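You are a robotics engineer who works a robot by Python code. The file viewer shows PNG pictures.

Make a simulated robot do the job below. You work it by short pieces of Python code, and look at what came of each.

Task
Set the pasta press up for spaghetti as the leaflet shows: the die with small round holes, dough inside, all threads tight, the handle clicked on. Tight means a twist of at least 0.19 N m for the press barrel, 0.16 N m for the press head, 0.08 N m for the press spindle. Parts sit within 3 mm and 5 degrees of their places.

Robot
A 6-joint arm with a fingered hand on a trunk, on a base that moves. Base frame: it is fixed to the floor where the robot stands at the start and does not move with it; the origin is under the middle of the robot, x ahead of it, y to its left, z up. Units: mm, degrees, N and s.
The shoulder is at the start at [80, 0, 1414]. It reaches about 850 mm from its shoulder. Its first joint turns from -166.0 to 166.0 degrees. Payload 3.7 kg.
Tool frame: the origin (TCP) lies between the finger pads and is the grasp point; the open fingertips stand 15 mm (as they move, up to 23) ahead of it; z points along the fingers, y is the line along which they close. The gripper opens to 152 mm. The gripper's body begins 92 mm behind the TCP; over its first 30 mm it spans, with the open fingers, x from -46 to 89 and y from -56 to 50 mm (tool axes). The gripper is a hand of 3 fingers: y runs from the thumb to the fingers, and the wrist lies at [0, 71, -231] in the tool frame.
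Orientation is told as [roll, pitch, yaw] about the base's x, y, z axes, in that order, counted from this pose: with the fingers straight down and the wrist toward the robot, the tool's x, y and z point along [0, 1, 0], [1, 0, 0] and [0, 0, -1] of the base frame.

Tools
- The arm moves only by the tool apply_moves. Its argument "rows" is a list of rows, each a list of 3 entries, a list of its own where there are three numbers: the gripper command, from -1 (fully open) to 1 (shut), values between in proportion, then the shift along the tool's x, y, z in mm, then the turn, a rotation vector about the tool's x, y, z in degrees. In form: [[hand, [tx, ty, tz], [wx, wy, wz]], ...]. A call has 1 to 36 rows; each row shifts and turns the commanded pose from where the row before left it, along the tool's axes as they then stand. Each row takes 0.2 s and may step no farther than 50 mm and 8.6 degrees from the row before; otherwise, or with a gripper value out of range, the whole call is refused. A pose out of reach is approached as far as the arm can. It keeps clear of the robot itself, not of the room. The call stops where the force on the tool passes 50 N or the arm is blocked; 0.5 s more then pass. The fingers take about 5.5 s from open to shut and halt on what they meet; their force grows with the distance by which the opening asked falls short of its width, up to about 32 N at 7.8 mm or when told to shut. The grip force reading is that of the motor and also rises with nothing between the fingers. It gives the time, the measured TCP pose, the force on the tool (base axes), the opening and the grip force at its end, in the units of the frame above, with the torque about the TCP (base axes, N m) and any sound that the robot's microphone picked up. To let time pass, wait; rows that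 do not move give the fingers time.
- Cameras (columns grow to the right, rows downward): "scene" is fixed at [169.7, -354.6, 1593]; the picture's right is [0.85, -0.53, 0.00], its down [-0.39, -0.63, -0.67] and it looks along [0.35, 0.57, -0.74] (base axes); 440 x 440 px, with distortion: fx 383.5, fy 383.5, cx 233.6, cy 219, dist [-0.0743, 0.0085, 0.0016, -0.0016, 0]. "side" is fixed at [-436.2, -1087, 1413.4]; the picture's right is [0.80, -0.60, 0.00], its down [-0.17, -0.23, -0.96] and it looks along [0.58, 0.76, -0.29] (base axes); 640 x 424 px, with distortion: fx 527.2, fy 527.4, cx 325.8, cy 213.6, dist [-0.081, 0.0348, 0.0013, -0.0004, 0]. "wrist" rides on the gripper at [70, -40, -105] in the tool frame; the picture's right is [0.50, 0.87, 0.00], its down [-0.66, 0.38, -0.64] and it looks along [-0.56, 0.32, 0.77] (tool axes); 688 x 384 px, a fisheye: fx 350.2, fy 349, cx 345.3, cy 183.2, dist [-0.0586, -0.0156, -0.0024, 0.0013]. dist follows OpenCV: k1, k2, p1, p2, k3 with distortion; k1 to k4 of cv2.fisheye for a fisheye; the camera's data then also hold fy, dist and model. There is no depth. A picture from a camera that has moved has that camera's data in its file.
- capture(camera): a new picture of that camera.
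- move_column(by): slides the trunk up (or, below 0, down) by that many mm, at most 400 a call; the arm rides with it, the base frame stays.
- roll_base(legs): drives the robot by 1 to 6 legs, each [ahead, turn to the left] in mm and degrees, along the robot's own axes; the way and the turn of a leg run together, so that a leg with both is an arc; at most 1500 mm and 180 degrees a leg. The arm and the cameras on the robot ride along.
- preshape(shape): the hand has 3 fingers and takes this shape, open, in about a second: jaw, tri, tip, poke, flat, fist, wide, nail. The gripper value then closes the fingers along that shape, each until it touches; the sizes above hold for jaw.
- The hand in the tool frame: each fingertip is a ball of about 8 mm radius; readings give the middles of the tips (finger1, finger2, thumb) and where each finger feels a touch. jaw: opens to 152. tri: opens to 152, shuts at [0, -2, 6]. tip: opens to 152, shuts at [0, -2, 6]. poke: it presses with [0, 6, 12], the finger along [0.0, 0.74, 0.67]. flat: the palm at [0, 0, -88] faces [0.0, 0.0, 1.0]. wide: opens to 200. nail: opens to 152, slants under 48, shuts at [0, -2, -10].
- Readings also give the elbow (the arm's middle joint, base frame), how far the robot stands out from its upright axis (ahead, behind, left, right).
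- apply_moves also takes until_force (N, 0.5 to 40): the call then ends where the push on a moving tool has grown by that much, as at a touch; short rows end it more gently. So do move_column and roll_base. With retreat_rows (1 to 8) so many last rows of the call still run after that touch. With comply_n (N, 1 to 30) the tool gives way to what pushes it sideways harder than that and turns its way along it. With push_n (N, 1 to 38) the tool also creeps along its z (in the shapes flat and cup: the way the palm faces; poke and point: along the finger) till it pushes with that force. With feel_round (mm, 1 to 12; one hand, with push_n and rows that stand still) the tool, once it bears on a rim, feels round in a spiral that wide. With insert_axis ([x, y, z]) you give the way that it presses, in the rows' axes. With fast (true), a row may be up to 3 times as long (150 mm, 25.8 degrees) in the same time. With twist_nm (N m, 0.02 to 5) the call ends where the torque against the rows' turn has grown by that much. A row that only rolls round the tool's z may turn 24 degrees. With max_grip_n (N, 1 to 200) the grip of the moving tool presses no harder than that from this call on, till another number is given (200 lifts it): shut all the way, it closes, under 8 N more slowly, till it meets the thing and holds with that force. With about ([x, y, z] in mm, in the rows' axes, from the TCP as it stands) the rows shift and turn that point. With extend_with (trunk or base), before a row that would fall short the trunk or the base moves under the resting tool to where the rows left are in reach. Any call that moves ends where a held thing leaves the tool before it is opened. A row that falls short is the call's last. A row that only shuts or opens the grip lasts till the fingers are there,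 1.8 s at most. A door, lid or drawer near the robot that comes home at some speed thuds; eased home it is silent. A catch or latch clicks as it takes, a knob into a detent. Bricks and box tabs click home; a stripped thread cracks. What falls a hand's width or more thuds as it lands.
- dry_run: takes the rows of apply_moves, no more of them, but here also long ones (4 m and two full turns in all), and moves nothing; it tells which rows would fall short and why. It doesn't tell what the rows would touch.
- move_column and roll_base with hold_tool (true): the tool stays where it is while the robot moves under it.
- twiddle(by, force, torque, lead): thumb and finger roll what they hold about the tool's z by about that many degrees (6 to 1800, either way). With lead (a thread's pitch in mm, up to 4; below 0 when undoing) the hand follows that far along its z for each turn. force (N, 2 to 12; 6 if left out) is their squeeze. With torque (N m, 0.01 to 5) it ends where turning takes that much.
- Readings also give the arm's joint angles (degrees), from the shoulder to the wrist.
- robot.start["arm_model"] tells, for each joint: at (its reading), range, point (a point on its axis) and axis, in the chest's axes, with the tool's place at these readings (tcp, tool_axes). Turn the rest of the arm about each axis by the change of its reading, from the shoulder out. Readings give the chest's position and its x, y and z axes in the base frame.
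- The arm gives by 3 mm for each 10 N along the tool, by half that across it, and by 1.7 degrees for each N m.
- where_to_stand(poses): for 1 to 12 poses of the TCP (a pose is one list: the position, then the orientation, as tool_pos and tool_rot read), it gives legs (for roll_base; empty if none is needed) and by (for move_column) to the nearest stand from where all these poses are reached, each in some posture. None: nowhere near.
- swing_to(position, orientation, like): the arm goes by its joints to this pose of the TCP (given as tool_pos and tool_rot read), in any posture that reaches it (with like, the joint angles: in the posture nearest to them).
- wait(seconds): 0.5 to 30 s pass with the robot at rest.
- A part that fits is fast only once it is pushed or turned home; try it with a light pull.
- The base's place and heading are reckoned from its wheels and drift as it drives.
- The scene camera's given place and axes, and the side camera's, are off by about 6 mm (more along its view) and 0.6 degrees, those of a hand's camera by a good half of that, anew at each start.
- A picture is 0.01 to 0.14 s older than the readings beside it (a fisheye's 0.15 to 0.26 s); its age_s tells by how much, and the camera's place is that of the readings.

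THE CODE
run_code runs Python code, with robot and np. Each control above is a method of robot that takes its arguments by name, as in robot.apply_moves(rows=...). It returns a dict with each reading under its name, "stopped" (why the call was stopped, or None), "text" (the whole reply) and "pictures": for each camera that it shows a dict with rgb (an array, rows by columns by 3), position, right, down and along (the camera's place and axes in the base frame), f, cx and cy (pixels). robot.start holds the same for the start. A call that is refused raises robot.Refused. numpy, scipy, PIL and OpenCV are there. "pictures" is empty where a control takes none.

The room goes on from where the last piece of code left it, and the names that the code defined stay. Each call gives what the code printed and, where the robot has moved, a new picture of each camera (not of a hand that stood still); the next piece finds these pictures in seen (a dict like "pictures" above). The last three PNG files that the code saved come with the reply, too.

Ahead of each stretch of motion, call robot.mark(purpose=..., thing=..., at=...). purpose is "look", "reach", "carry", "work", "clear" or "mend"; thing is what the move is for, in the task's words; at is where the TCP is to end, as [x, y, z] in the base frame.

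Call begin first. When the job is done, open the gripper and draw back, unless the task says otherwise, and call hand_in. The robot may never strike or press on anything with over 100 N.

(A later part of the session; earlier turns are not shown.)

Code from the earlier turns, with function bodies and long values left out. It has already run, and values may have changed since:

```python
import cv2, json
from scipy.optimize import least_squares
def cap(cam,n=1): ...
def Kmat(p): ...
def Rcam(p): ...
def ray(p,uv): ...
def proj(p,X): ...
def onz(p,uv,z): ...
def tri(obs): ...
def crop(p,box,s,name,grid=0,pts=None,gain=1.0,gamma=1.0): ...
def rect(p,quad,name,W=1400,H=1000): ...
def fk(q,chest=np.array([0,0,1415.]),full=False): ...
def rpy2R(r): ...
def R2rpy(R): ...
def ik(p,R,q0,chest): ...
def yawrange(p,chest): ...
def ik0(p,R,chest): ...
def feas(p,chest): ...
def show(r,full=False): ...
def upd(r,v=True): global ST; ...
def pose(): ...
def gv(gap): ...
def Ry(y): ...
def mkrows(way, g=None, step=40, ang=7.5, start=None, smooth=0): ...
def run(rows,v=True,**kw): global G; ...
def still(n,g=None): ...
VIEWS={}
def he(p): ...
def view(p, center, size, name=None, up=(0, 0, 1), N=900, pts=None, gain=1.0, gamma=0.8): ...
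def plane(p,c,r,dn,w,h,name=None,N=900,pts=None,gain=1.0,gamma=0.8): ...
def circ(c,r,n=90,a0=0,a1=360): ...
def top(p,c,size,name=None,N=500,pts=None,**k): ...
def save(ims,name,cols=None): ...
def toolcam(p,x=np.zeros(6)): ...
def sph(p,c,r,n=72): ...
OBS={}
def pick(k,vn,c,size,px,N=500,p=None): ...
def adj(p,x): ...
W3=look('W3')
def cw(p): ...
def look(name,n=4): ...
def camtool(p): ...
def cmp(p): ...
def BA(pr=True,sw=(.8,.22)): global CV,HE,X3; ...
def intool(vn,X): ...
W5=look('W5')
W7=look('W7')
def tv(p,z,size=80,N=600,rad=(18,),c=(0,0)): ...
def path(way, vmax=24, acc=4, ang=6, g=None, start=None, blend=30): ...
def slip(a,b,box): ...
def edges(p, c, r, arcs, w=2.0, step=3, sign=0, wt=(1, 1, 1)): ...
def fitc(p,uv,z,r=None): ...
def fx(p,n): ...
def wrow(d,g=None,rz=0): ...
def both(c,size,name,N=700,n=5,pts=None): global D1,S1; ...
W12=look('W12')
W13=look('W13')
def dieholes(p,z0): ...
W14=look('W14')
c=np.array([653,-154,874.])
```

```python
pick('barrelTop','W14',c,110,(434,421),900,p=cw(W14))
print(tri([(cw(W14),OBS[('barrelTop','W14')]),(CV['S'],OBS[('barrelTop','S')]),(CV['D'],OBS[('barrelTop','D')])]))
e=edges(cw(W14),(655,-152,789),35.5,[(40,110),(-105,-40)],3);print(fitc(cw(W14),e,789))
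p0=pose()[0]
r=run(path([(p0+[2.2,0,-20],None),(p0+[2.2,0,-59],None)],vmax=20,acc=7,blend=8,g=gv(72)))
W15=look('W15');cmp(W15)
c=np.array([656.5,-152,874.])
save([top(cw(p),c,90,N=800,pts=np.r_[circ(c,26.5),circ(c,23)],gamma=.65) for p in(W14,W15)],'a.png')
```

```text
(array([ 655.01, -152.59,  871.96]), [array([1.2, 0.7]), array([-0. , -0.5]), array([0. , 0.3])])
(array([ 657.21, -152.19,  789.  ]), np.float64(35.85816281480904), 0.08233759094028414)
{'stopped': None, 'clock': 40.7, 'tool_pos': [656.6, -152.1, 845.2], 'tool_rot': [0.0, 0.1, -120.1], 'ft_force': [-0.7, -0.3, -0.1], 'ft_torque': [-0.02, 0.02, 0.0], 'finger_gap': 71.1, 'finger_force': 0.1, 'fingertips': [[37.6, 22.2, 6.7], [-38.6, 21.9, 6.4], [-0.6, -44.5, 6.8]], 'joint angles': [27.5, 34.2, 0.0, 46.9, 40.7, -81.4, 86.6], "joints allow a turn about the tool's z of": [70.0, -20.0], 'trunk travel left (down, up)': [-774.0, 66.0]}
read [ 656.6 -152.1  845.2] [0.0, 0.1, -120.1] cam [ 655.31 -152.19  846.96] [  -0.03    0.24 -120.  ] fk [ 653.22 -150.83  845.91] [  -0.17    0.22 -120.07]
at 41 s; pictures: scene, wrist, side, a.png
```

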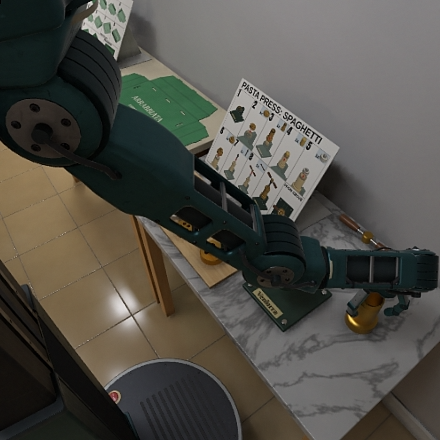

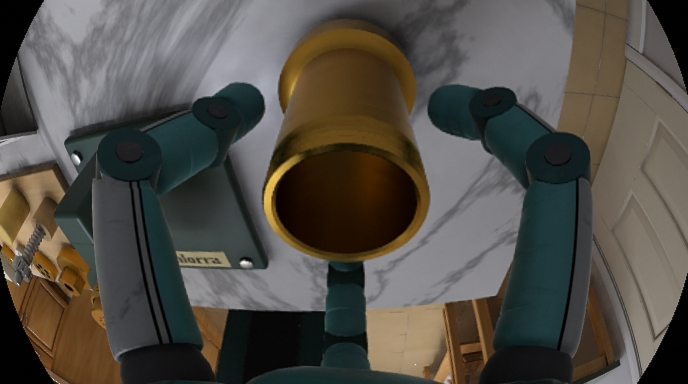

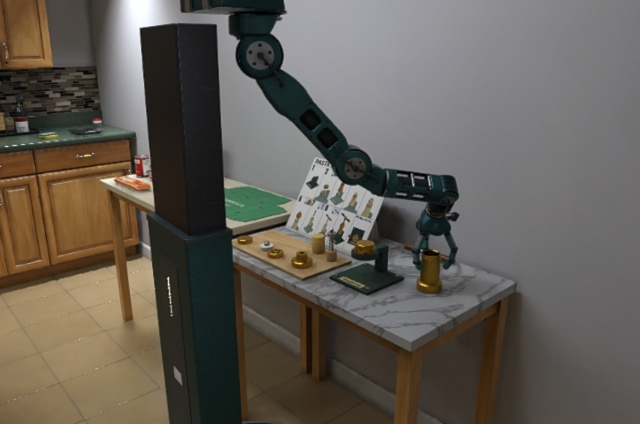

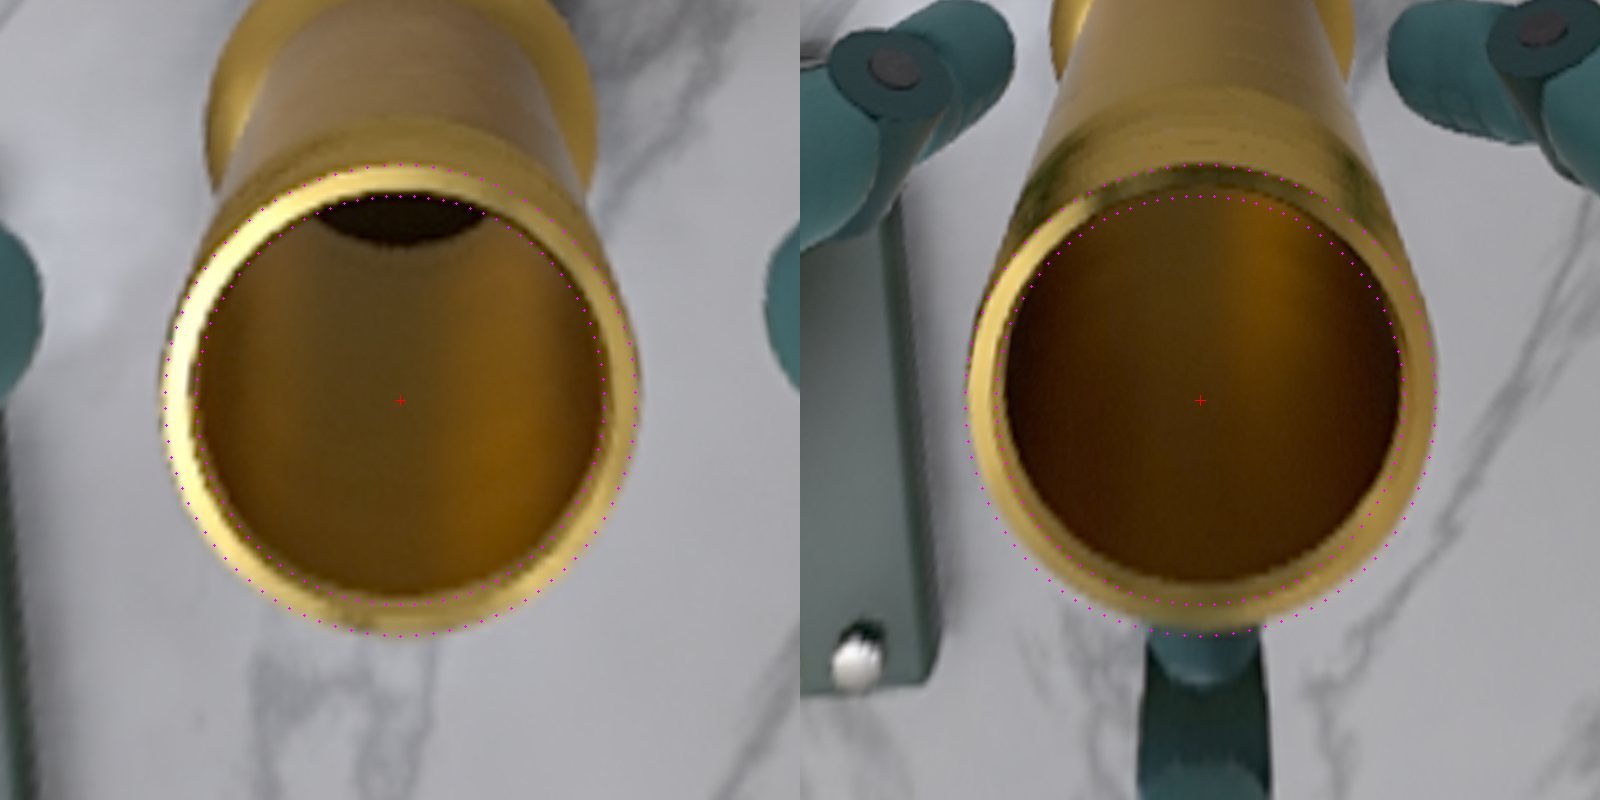

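```python
r=run(still(4,1),max_grip_n=200)
W16=look('W16')
robot.mark(purpose='carry',thing='press barrel',at=[539.6,3.4,948])
r=run([[1,[0,0,-2],[0,0,0]]]*3+still(3))
W17=look('W17');cmp(W17);print(slip(W16,W17,(275,130,420,260)))
save([tv(W16,-27,90,rad=(27,23)),tv(W17,-27,90,rad=(27,23))],'a.png')
```

```text
{'stopped': None, 'clock': 43.3, 'tool_pos': [655.4, -152.5, 845.4], 'tool_rot': [0.0, 0.1, -120.1], 'ft_force': [-0.9, 1.7, 0.3], 'mean force': [-0.4, 0.56, -0.11], 'ft_torque': [0.0, -0.01, 0.02], 'finger_gap': 49.2, 'finger_force': 32.0, 'fingertips': [[28.7, 15.8, 5.2], [-28.2, 16.4, 6.6], [0.1, -32.3, 5.7]], 'touch': [[25.2, 13.7, 6.2], [-24.2, 13.4, 6.1], [1.2, -28.0, 6.1]], 'joint angles': [27.5, 34.2, 0.0, 46.8, 40.7, -81.3, 86.5], "joints allow a turn about the tool's z of": [70.0, -20.0], 'trunk travel left (down, up)': [-774.0, 66.0]}
{'stopped': None, 'clock': 45.0, 'tool_pos': [657.4, -154.1, 849.4], 'tool_rot': [0.0, 0.1, -120.1], 'ft_force': [-0.6, -0.3, -7.8], 'mean force': [0.03, -0.04, -7.36], 'ft_torque': [-0.01, -0.01, 0.01], 'finger_gap': 49.2, 'finger_force': 32.2, 'fingertips': [[29.1, 17.1, 5.6], [-28.2, 16.4, 6.6], [0.1, -32.3, 5.7]], 'touch': [[25.2, 14.4, 6.2], [-23.7, 12.8, 5.4], [1.1, -27.4, 5.3]], 'joint angles': [27.6, 34.1, 0.0, 48.0, 40.6, -82.2, 87.2], "joints allow a turn about the tool's z of": [70.0, -20.0], 'trunk travel left (down, up)': [-774.0, 66.0]}
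read [ 657.4 -154.1  849.4] [0.0, 0.1, -120.1] cam [ 656.96 -153.24  850.37] [  -0.09    0.2  -120.04] fk [ 653.16 -151.87  849.48] [  -0.21    0.2  -120.1 ]
[ 0.23 -0.45]
at 45 s; pictures: scene, wrist, side, a.png
```

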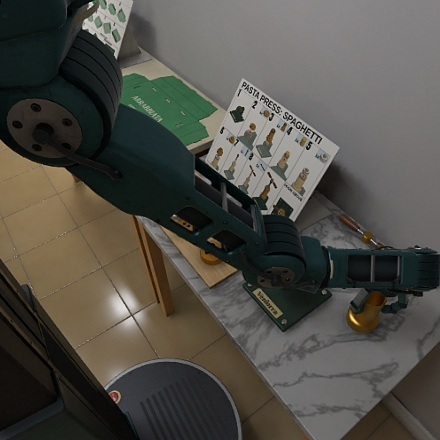

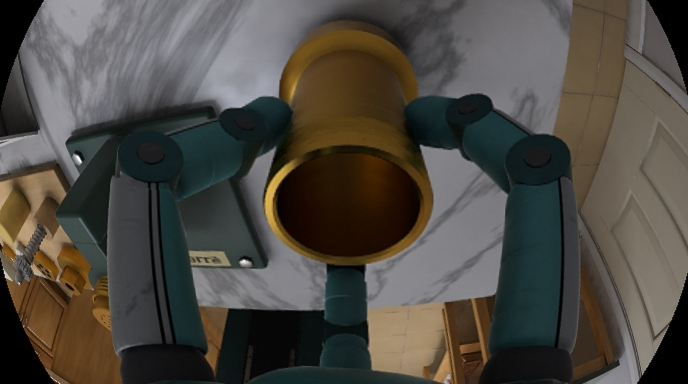

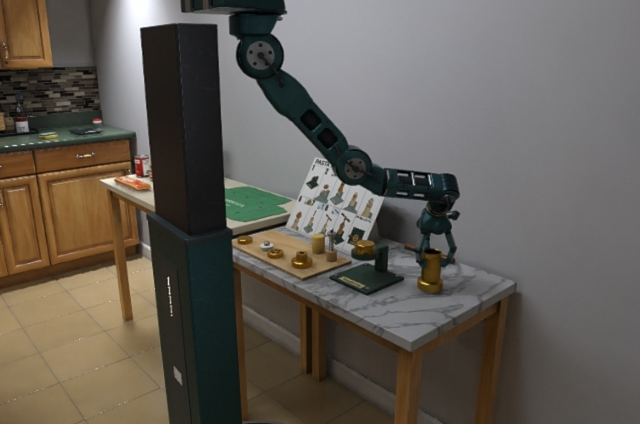

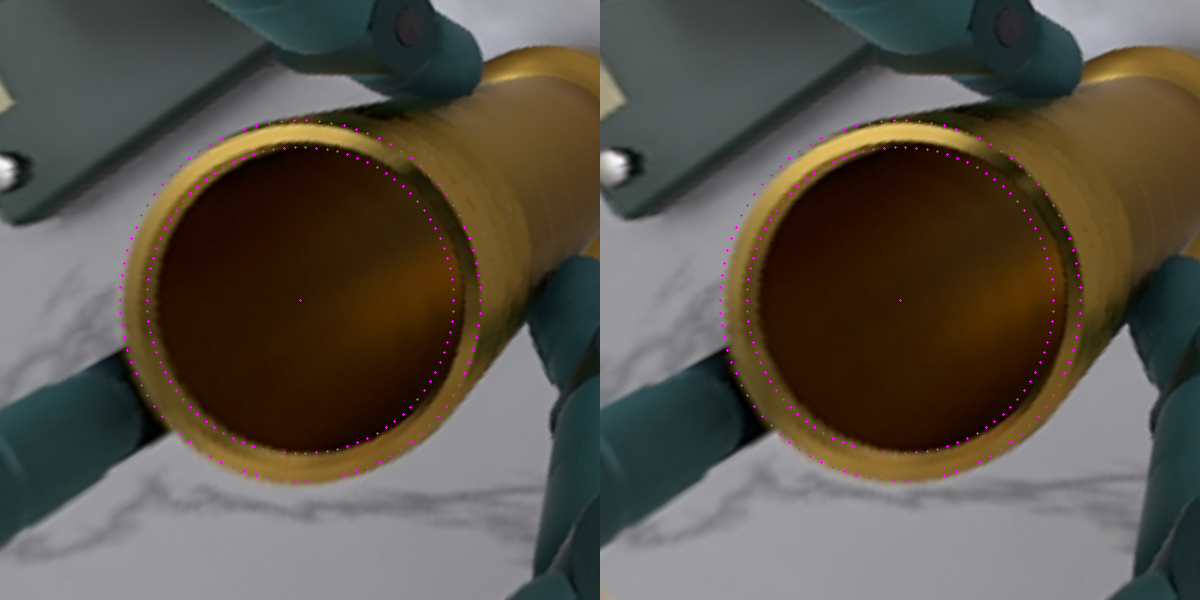

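```python
r=run(path([((656,-152,875),None)],acc=3))
W18=look('W18');s=slip(W17,W18,(275,130,420,260));print(s)
rows=path([((650,-145,975),None),((539.6,3.4,985),Ry(-120)),((539.6,3.4,970),None)],vmax=20,acc=3,blend=20)
print(len(rows),robot.dry_run(rows=rows)['text'])
if r['stopped'] is None and np.abs(s).max()<.6:
    r=run(rows);W19=look('W19');cmp(W19);print(slip(W17,W19,(275,130,420,260)))
    crop(W19,(200,0,500,280),4,'b.png',gamma=0.7)
    both((539.6,3.4,900),200,'c.png')
```

```text
{'stopped': None, 'clock': 47.4, 'tool_pos': [655.6, -149.5, 875.4], 'tool_rot': [-0.1, 0.1, -120.1], 'ft_force': [-0.5, 0.4, -7.7], 'ft_torque': [-0.02, 0.03, 0.0], 'finger_gap': 49.1, 'finger_force': 31.5, 'fingertips': [[29.1, 17.1, 5.6], [-28.2, 16.4, 6.6], [0.1, -32.3, 5.7]], 'touch': [[25.0, 13.7, 5.7], [-24.3, 12.8, 5.8], [0.1, -27.8, 5.1]], 'joint angles': [27.3, 32.0, 0.0, 57.7, 40.2, -87.8, 92.3], "joints allow a turn about the tool's z of": [70.0, -40.0], 'trunk travel left (down, up)': [-774.0, 66.0]}
[0.04 0.45]
21 every row is in reach
fingertips at the last pose, as now bent (base frame): [[555.0, -29.0, 965.0], [506.0, 0.0, 965.0], [554.0, 28.0, 965.0]]
{'stopped': None, 'clock': 52.1, 'tool_pos': [538.6, -0.1, 971.7], 'tool_rot': [-0.1, 0.1, -119.6], 'ft_force': [0.4, -0.3, -7.0], 'ft_torque': [0.02, 0.01, -0.03], 'finger_gap': 49.0, 'finger_force': 32.0, 'fingertips': [[28.4, 16.1, 5.7], [-28.2, 16.4, 6.6], [0.1, -32.3, 5.7]], 'touch': [[24.7, 13.4, 6.9], [-23.8, 13.0, 6.3], [1.1, -27.6, 6.8]], 'joint angles': [12.1, 7.0, 0.0, 118.3, 39.7, -106.3, 126.1], "joints allow a turn about the tool's z of": [50.0, -10.0], 'trunk travel left (down, up)': [-774.0, 66.0]}
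read [538.6  -0.1 971.7] [-0.1, 0.1, -119.6] cam [537.37   1.19 971.59] [   0.01    0.14 -119.56] fk [534.18   1.81 971.39] [  -0.13    0.09 -119.64]
[-0.44  1.07]
at 52 s; pictures: scene, wrist, side, b.png, c.png
```

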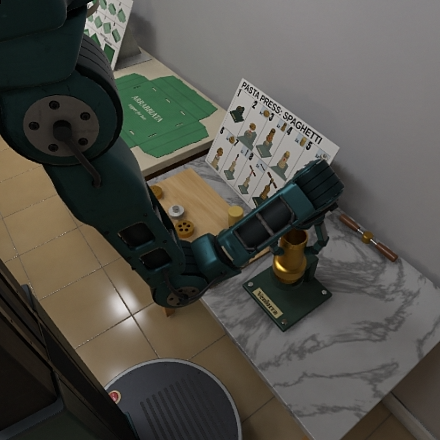

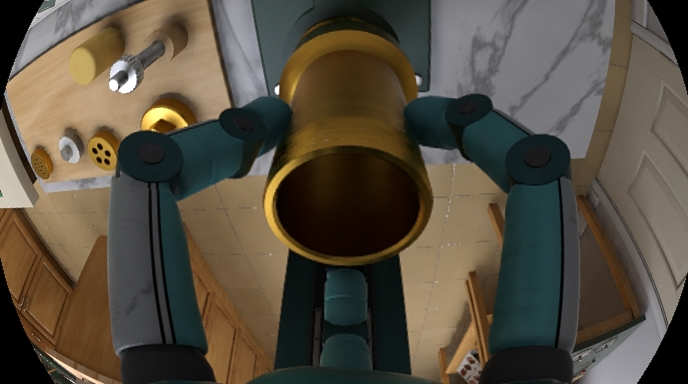

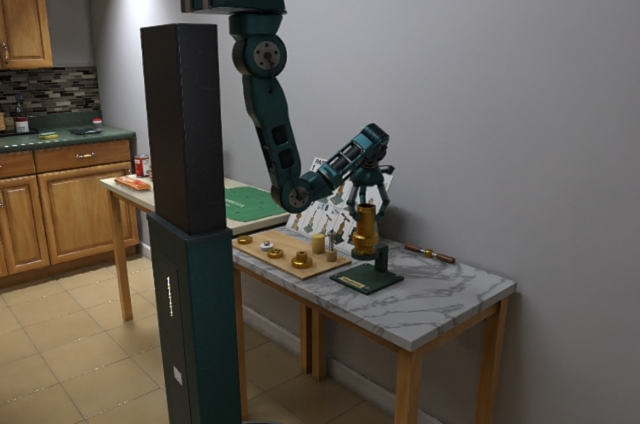

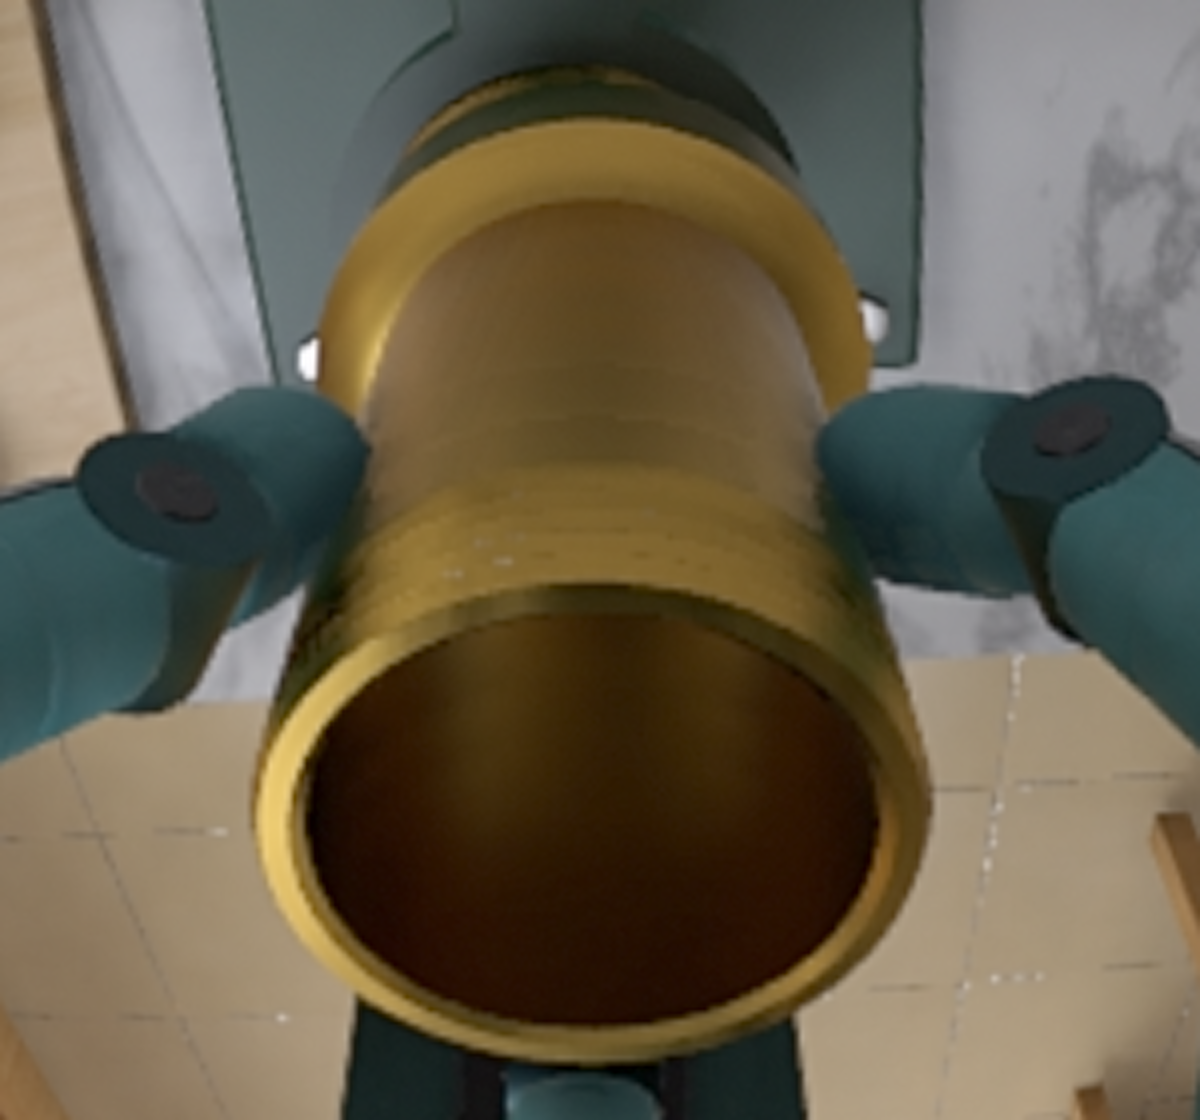

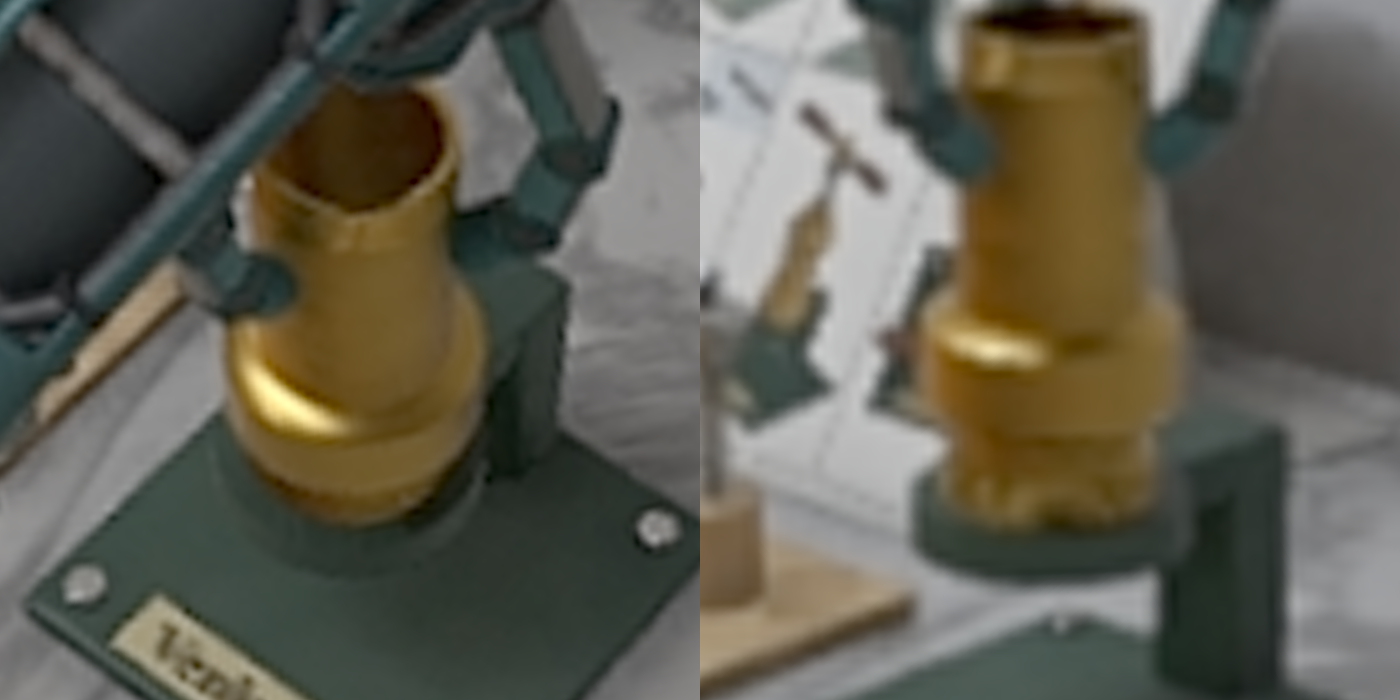

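```python
def fkst(s):
    t,R=fk(s['joint angles'],np.zeros(3));A=np.array(s['chest axes']).T
    return A@t+np.array([s['robot x, y, heading'][0],s['robot x, y, heading'][1],640-s['trunk travel left (down, up)'][0]]),A@R
vs=[VIEWS['W%d'%i] for i in range(2,20)]
dF=np.array([p['tool'][0]-fkst(p['st'])[0] for p in vs]);dC=np.array([p['tool'][0]-camtool(p)[0] for p in vs])
print(dF.mean(0),dF.std(0),dC.mean(0),dC.std(0),(dF-dC).std(0))
OF,OC=dF.mean(0),dC.mean(0)
def fused(p): return (p['tool'][0]+fkst(p['st'])[0]+OF+camtool(p)[0]+OC)/3
print(fused(W13),fused(W19))
tc=adj(toolcam(W19),HE)
for nm,z,r_,arcs in [('inner',-26,23,[(30,270)]),('outer',-27,27,[(70,230)]),('collar',56,36,[(-120,-70),(-60,0),(10,55)]),('bottom',79,36,[(-60,0)]),('neck',49,27,[(-90,30)])]:
    e=edges(tc,(.5,0,z),r_,arcs,2);print(nm,fitc(tc,e,z),len(e))
plane(tc,(0,0,80),(-.5,-.866,0),(.866,-.5,0),120,120,'a.png',N=1000,pts=np.r_[circ((0,0,56),36),circ((0,0,80),36),circ((0,0,114),40)],gamma=.55)
top(cw(W19),(538,3.5,858),100,'b.png',N=800,pts=np.r_[circ((538,3.5,858),31),circ((538,3.5,858),40)],gamma=.55)
```

```text
[ 3.02 -1.41 -0.33] [0.76 0.65 0.66] [ 0.24 -0.55 -0.77] [0.84 0.64 0.8 ] [0.61 0.61 0.86]
[538.87   3.36 884.94] [537.81   0.32 971.19]
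inner (array([  0.78,   0.23, -26.  ]), np.float64(23.310607479090567), 0.1283390980852932) 81
outer (array([ -0.27,   0.71, -27.  ]), np.float64(26.584179122278634), 0.10447820515948791) 54
collar (array([ 2.49, -0.3 , 56.  ]), np.float64(35.46324039636141), 0.0635576982650008) 54
bottom (array([-0.5 ,  1.76, 79.  ]), np.float64(38.43946872905039), 0.08944362135583361) 21
neck (array([ 2.47, -0.46, 49.  ]), np.float64(26.894986709038527), 0.18071177625977874) 37
at 52 s; pictures: a.png, b.png
```

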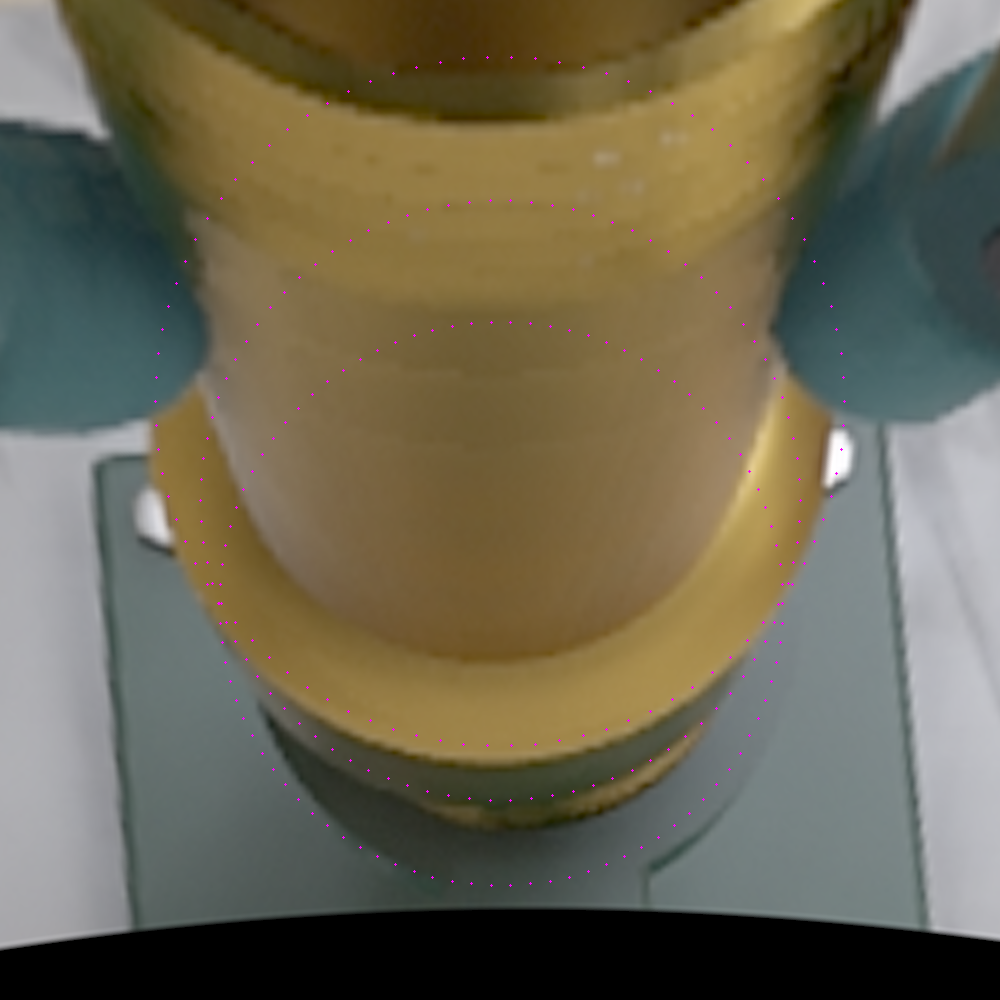

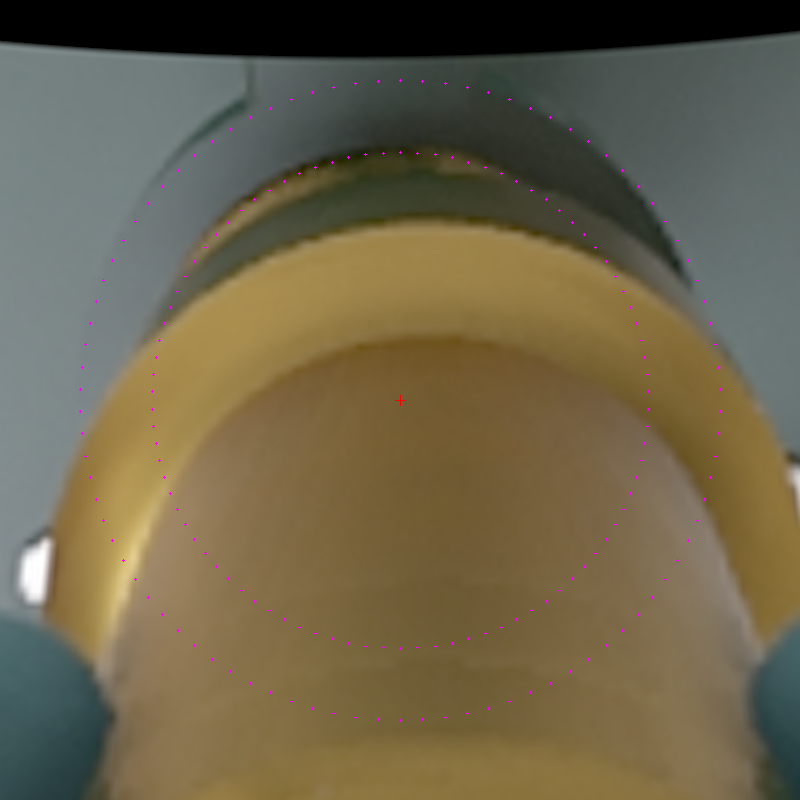

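```python
r=run([wrow((1.1,4.0,-4)),wrow((0,0,-5)),wrow((0,0,-4))]+[wrow((0,0,-2))]*9,until_force=6)
r=upd(robot.wait(seconds=.5))
W20=look('W20');cmp(W20);print(fused(W20),slip(W19,W20,(275,130,420,260)))
top(cw(W20),(538,3.5,858),100,'b.png',N=800,pts=np.r_[circ((538,3.5,858),31),circ((538,3.5,858),40)],gamma=.55)
both((539.6,3.4,890),160,'c.png')
```

```text
{'stopped': "stopped in row 8: the force on the tool changed by as much as was asked; the commanded pose now lies on the row's line, as far along as the tool got", 'clock': 54.2, 'tool_pos': [539.3, 4.0, 954.5], 'tool_rot': [0.2, 0.3, -119.5], 'ft_force': [1.5, -1.8, -7.3], 'ft_torque': [0.02, 0.0, -0.03], 'finger_gap': 49.1, 'finger_force': 31.7, 'fingertips': [[28.3, 16.1, 6.5], [-27.7, 16.3, 5.1], [0.1, -32.3, 5.7]], 'touch': [[25.4, 14.6, 5.8], [-24.2, 13.4, 6.4], [0.6, -28.4, 5.6]], 'joint angles': [11.4, 5.6, 0.0, 116.0, 38.9, -102.7, 123.9], "joints allow a turn about the tool's z of": [50.0, -20.0], 'trunk travel left (down, up)': [-774.0, 66.0], 'stopped in row 8': "the force on the tool changed by as much as was asked; the commanded pose now lies on the row's line, as far along as the tool got"}
{'stopped': None, 'clock': 54.7, 'tool_pos': [539.3, 4.1, 954.5], 'tool_rot': [0.2, 0.3, -119.5], 'ft_force': [1.2, -1.7, -6.9], 'mean force': [1.61, -1.07, -5.99], 'ft_torque': [0.03, -0.01, -0.02], 'finger_gap': 49.0, 'finger_force': 32.0, 'fingertips': [[28.2, 16.4, 6.0], [-28.1, 15.7, 5.7], [0.1, -32.3, 5.7]], 'touch': [[24.7, 14.2, 6.4], [-23.4, 12.9, 6.6], [0.5, -27.9, 5.4]], 'joint angles': [11.4, 5.6, 0.0, 116.0, 38.8, -102.7, 124.0], 'trunk travel left (down, up)': [-774.0, 66.0]}
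read [539.3   4.1 954.5] [0.2, 0.3, -119.5] cam [539.38   4.01 955.55] [   0.32    0.37 -119.65] fk [535.75   5.75 954.48] [   0.18    0.3  -119.73]
[539.23   3.97 954.48] [0.63 0.61]
at 55 s; pictures: scene, wrist, side, b.png, c.png
```

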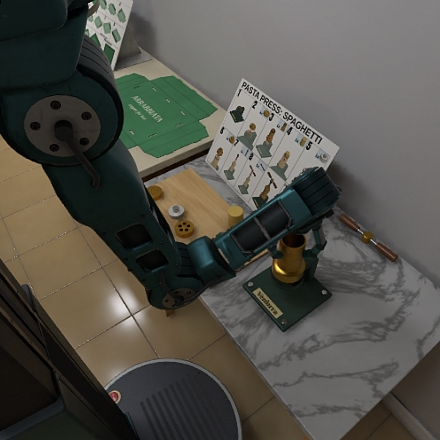

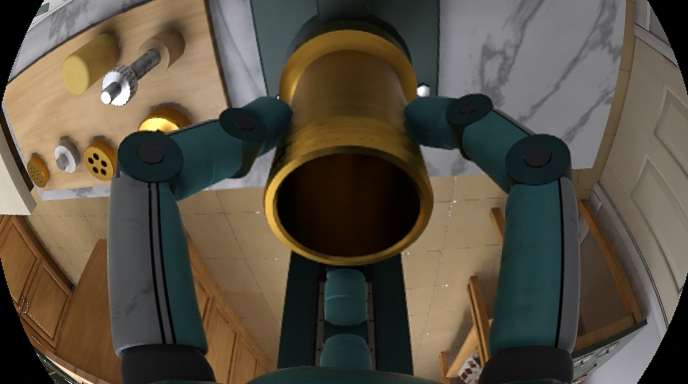

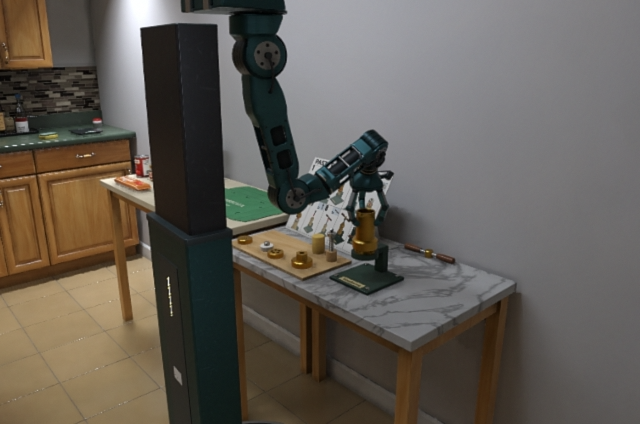

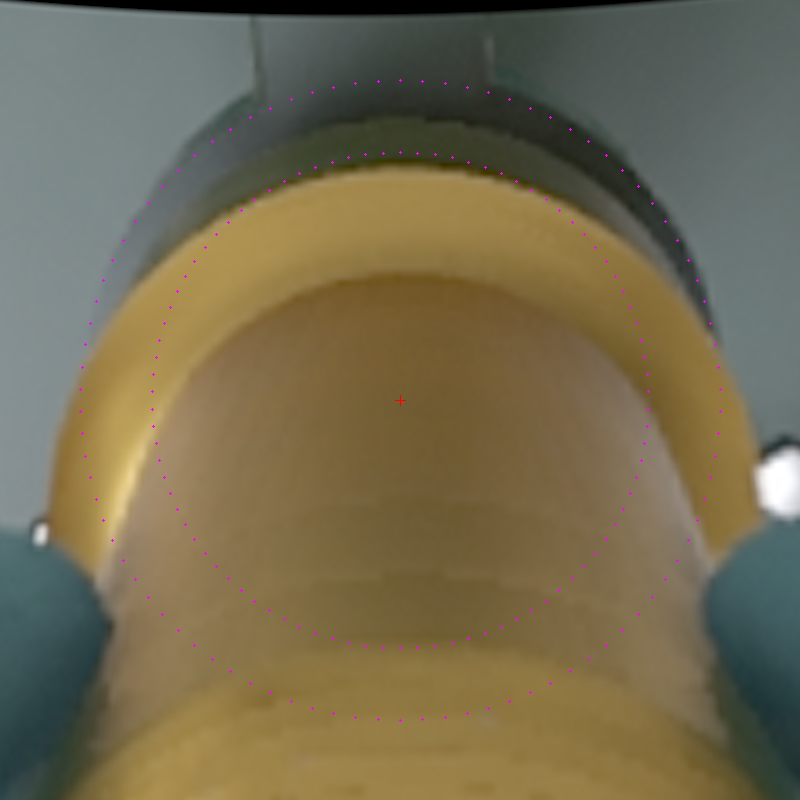

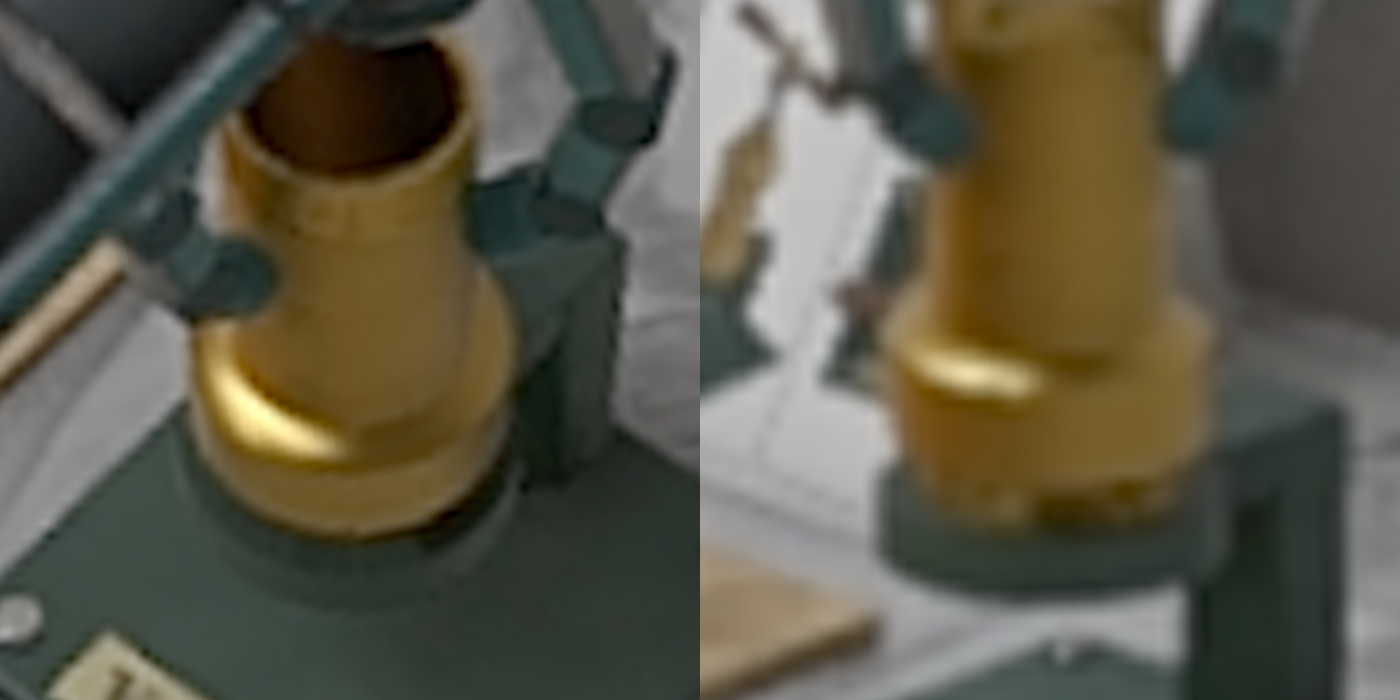

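```python
robot.mark(purpose='work',thing='press barrel',at=[539.6,3.6,940])
r=run(still(7),push_n=9,comply_n=1.5)
W21=look('W21');cmp(W21);print(fused(W21),slip(W20,W21,(275,130,420,260)))
top(cw(W21),(538,3.5,858),100,'b.png',N=800,pts=np.r_[circ((538,3.5,858),31),circ((538,3.5,858),40)],gamma=.55)
both((539.6,3.4,890),160,'c.png')
```

```text
{'stopped': None, 'clock': 56.3, 'tool_pos': [539.2, 4.1, 954.0], 'tool_rot': [0.4, 0.4, -119.6], 'ft_force': [0.3, 0.0, 3.4], 'mean force': [1.17, -1.55, 1.34], 'ft_torque': [0.0, -0.03, 0.01], 'finger_gap': 49.0, 'finger_force': 32.4, 'fingertips': [[28.2, 16.4, 6.0], [-27.0, 16.0, 4.6], [0.1, -32.3, 5.7]], 'touch': [[25.2, 13.9, 6.2], [-23.1, 13.2, 5.5], [1.5, -28.4, 6.3]], 'joint angles': [11.4, 5.7, 0.0, 115.7, 38.9, -102.5, 123.7], "joints allow a turn about the tool's z of": [50.0, -20.0], 'trunk travel left (down, up)': [-774.0, 66.0]}
read [539.2   4.1 954. ] [0.4, 0.4, -119.6] cam [539.28   4.02 955.1 ] [   0.41    0.44 -119.63] fk [537.62   5.83 954.38] [   0.35    0.44 -119.55]
[539.79   4.   954.13] [-0.21  1.42]
at 56 s; pictures: scene, wrist, side, b.png, c.png
```

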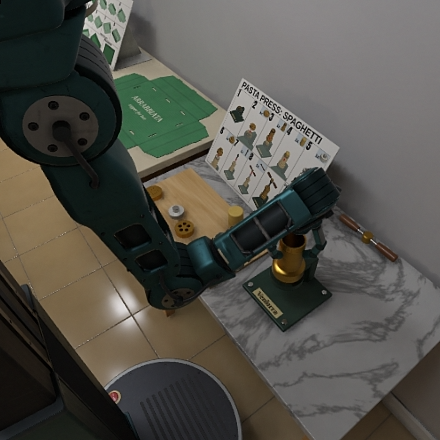

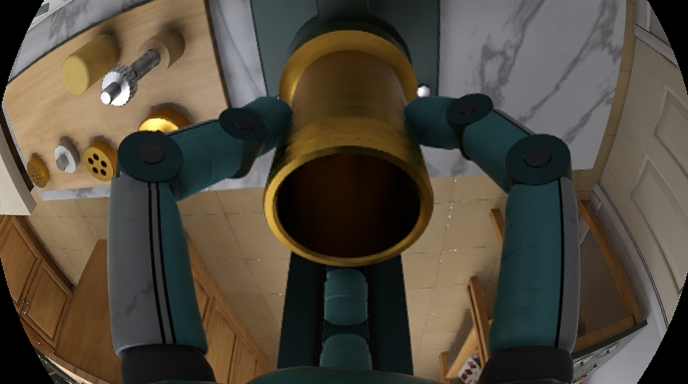

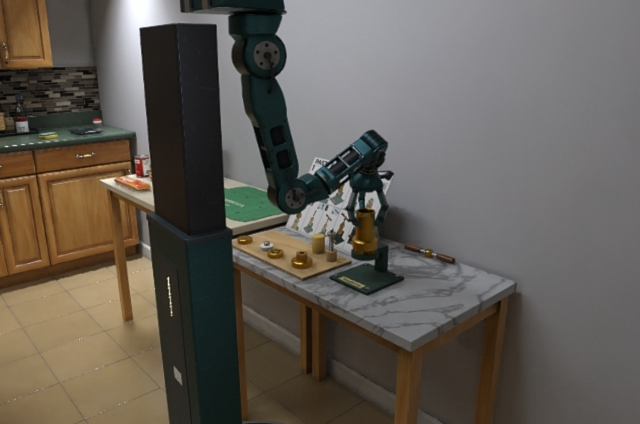

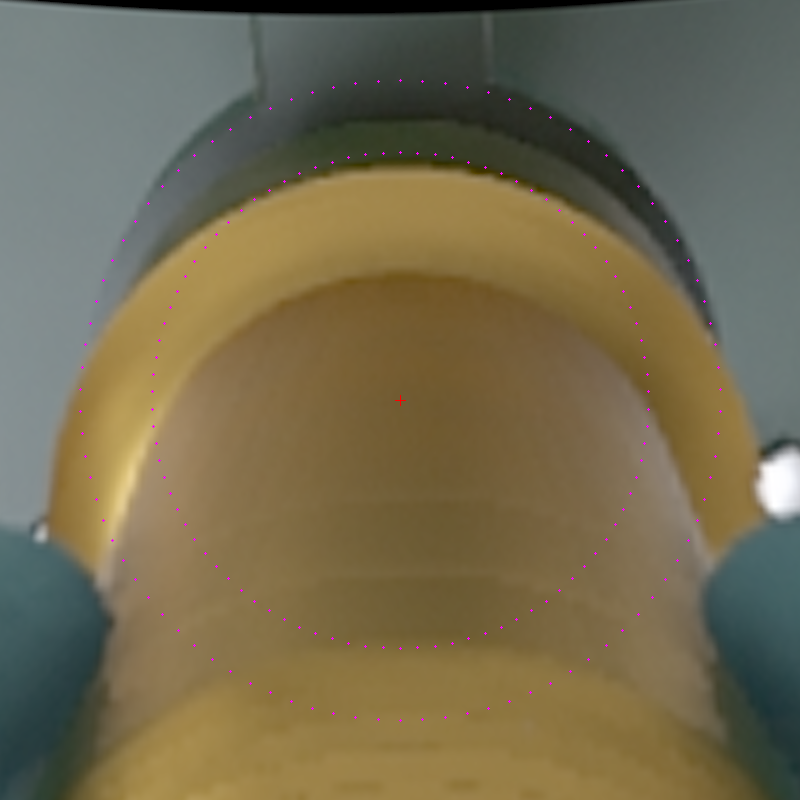

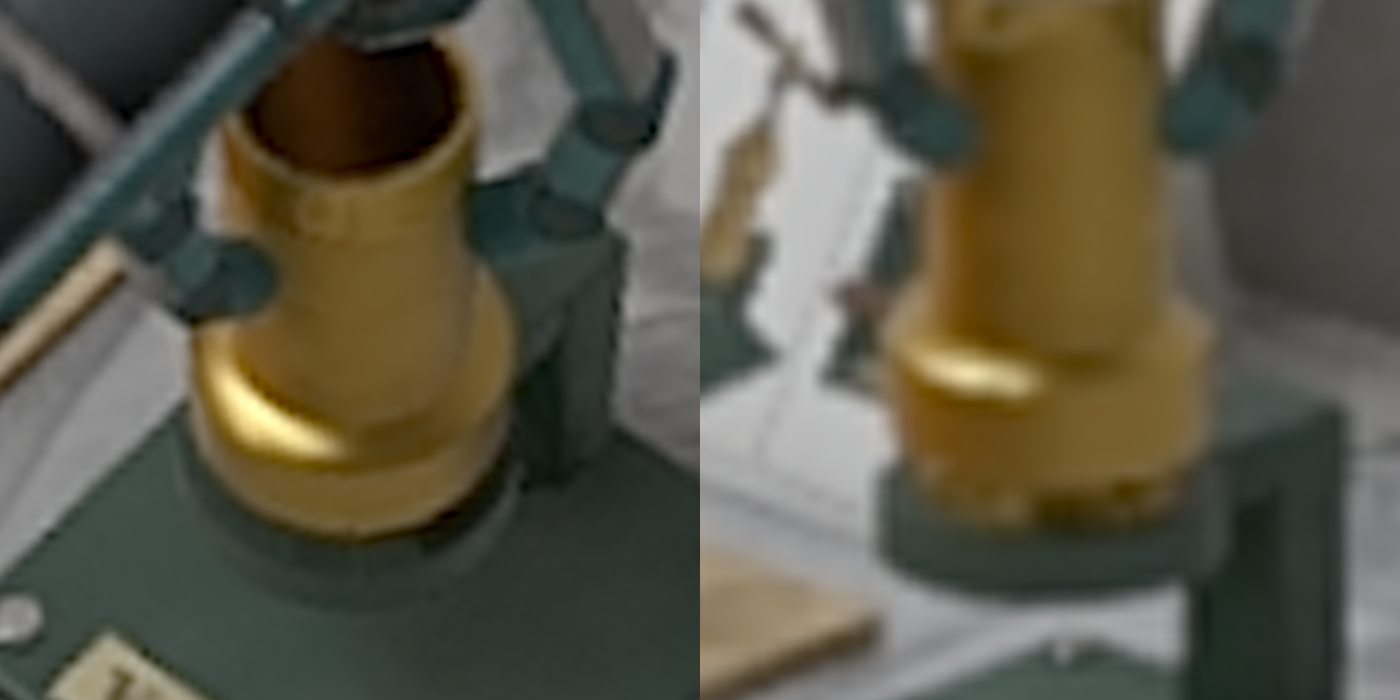

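```python
view(cw(W14),(539.6,3.4,866),90,'a.png',N=900,gamma=.6)
def toprim(p,z0):
    # barrel's top rim in the tool frame, from its known outer radius
    tc=adj(toolcam(p),HE);z=z0;c=np.array([0,0.5,z])
    for it in range(3):
        e=edges(tc,c,26.6,[(72,228)],2.5 if it==0 else 1.2);cc,r_,m=fitc(tc,e,z);c=tc['position']+(cc-tc['position'])*26.58/r_;z=c[2]
    return c,round(m,2)
print(toprim(W21,-27))
r=upd(robot.twiddle(by=360,force=8,torque=0.14,lead=2.5),False);print(r['text'])
W22=look('W22');cmp(W22);print(fused(W22),toprim(W22,-27))
both((539.6,3.4,890),160,'c.png')
```

```text
(array([ -7.33,   6.19, -21.16]), 0.29)
clock: 119.4
tool_pos: [540.5, 4.2, 948.9]
tool_rot: [-1.0, 0.3, -149.8]
ft_force: [-0.1, 0.2, 0.3]
mean force: [0.32, -0.01, 0.0]
ft_torque: [0.02, 0.0, 0.0]
finger_gap: 62.8
finger_force: 0.1
shape: tip
fingertips: [[34.3, 19.3, 6.5], [-34.1, 19.8, 6.2], [0.7, -40.6, 5.6]]
joint angles: [7.9, 1.0, 0.0, 120.0, 23.9, -87.8, 149.0]
elbow: [238.9, -6.3, 1073.3]
trunk travel left (down, up): [-774.0, 66.0]
robot x, y, heading: [116.0, 2.0, 0.5]
stands out: [519.0, 268.0, 304.0, 304.0]
chest position: [118.3, -0.2, 1413.2]
chest axes: [[1.0, 0.0076, 0.0], [-0.0076, 1.0, 0.0], [0.0, 0.0, 1.0]]
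fingers rolled: 360.0
strokes: 12
read [540.5   4.2 948.9] [-1.0, 0.3, -149.8] cam [539.39   5.23 948.82] [  -0.92    0.46 -149.74] fk [536.8    5.17 947.89] [  -0.99    0.24 -149.83]
[539.99   4.22 948.17] (array([ -9.85,   6.04, -18.1 ]), 0.07)
at 119 s; pictures: scene, wrist, side, a.png, c.png
```

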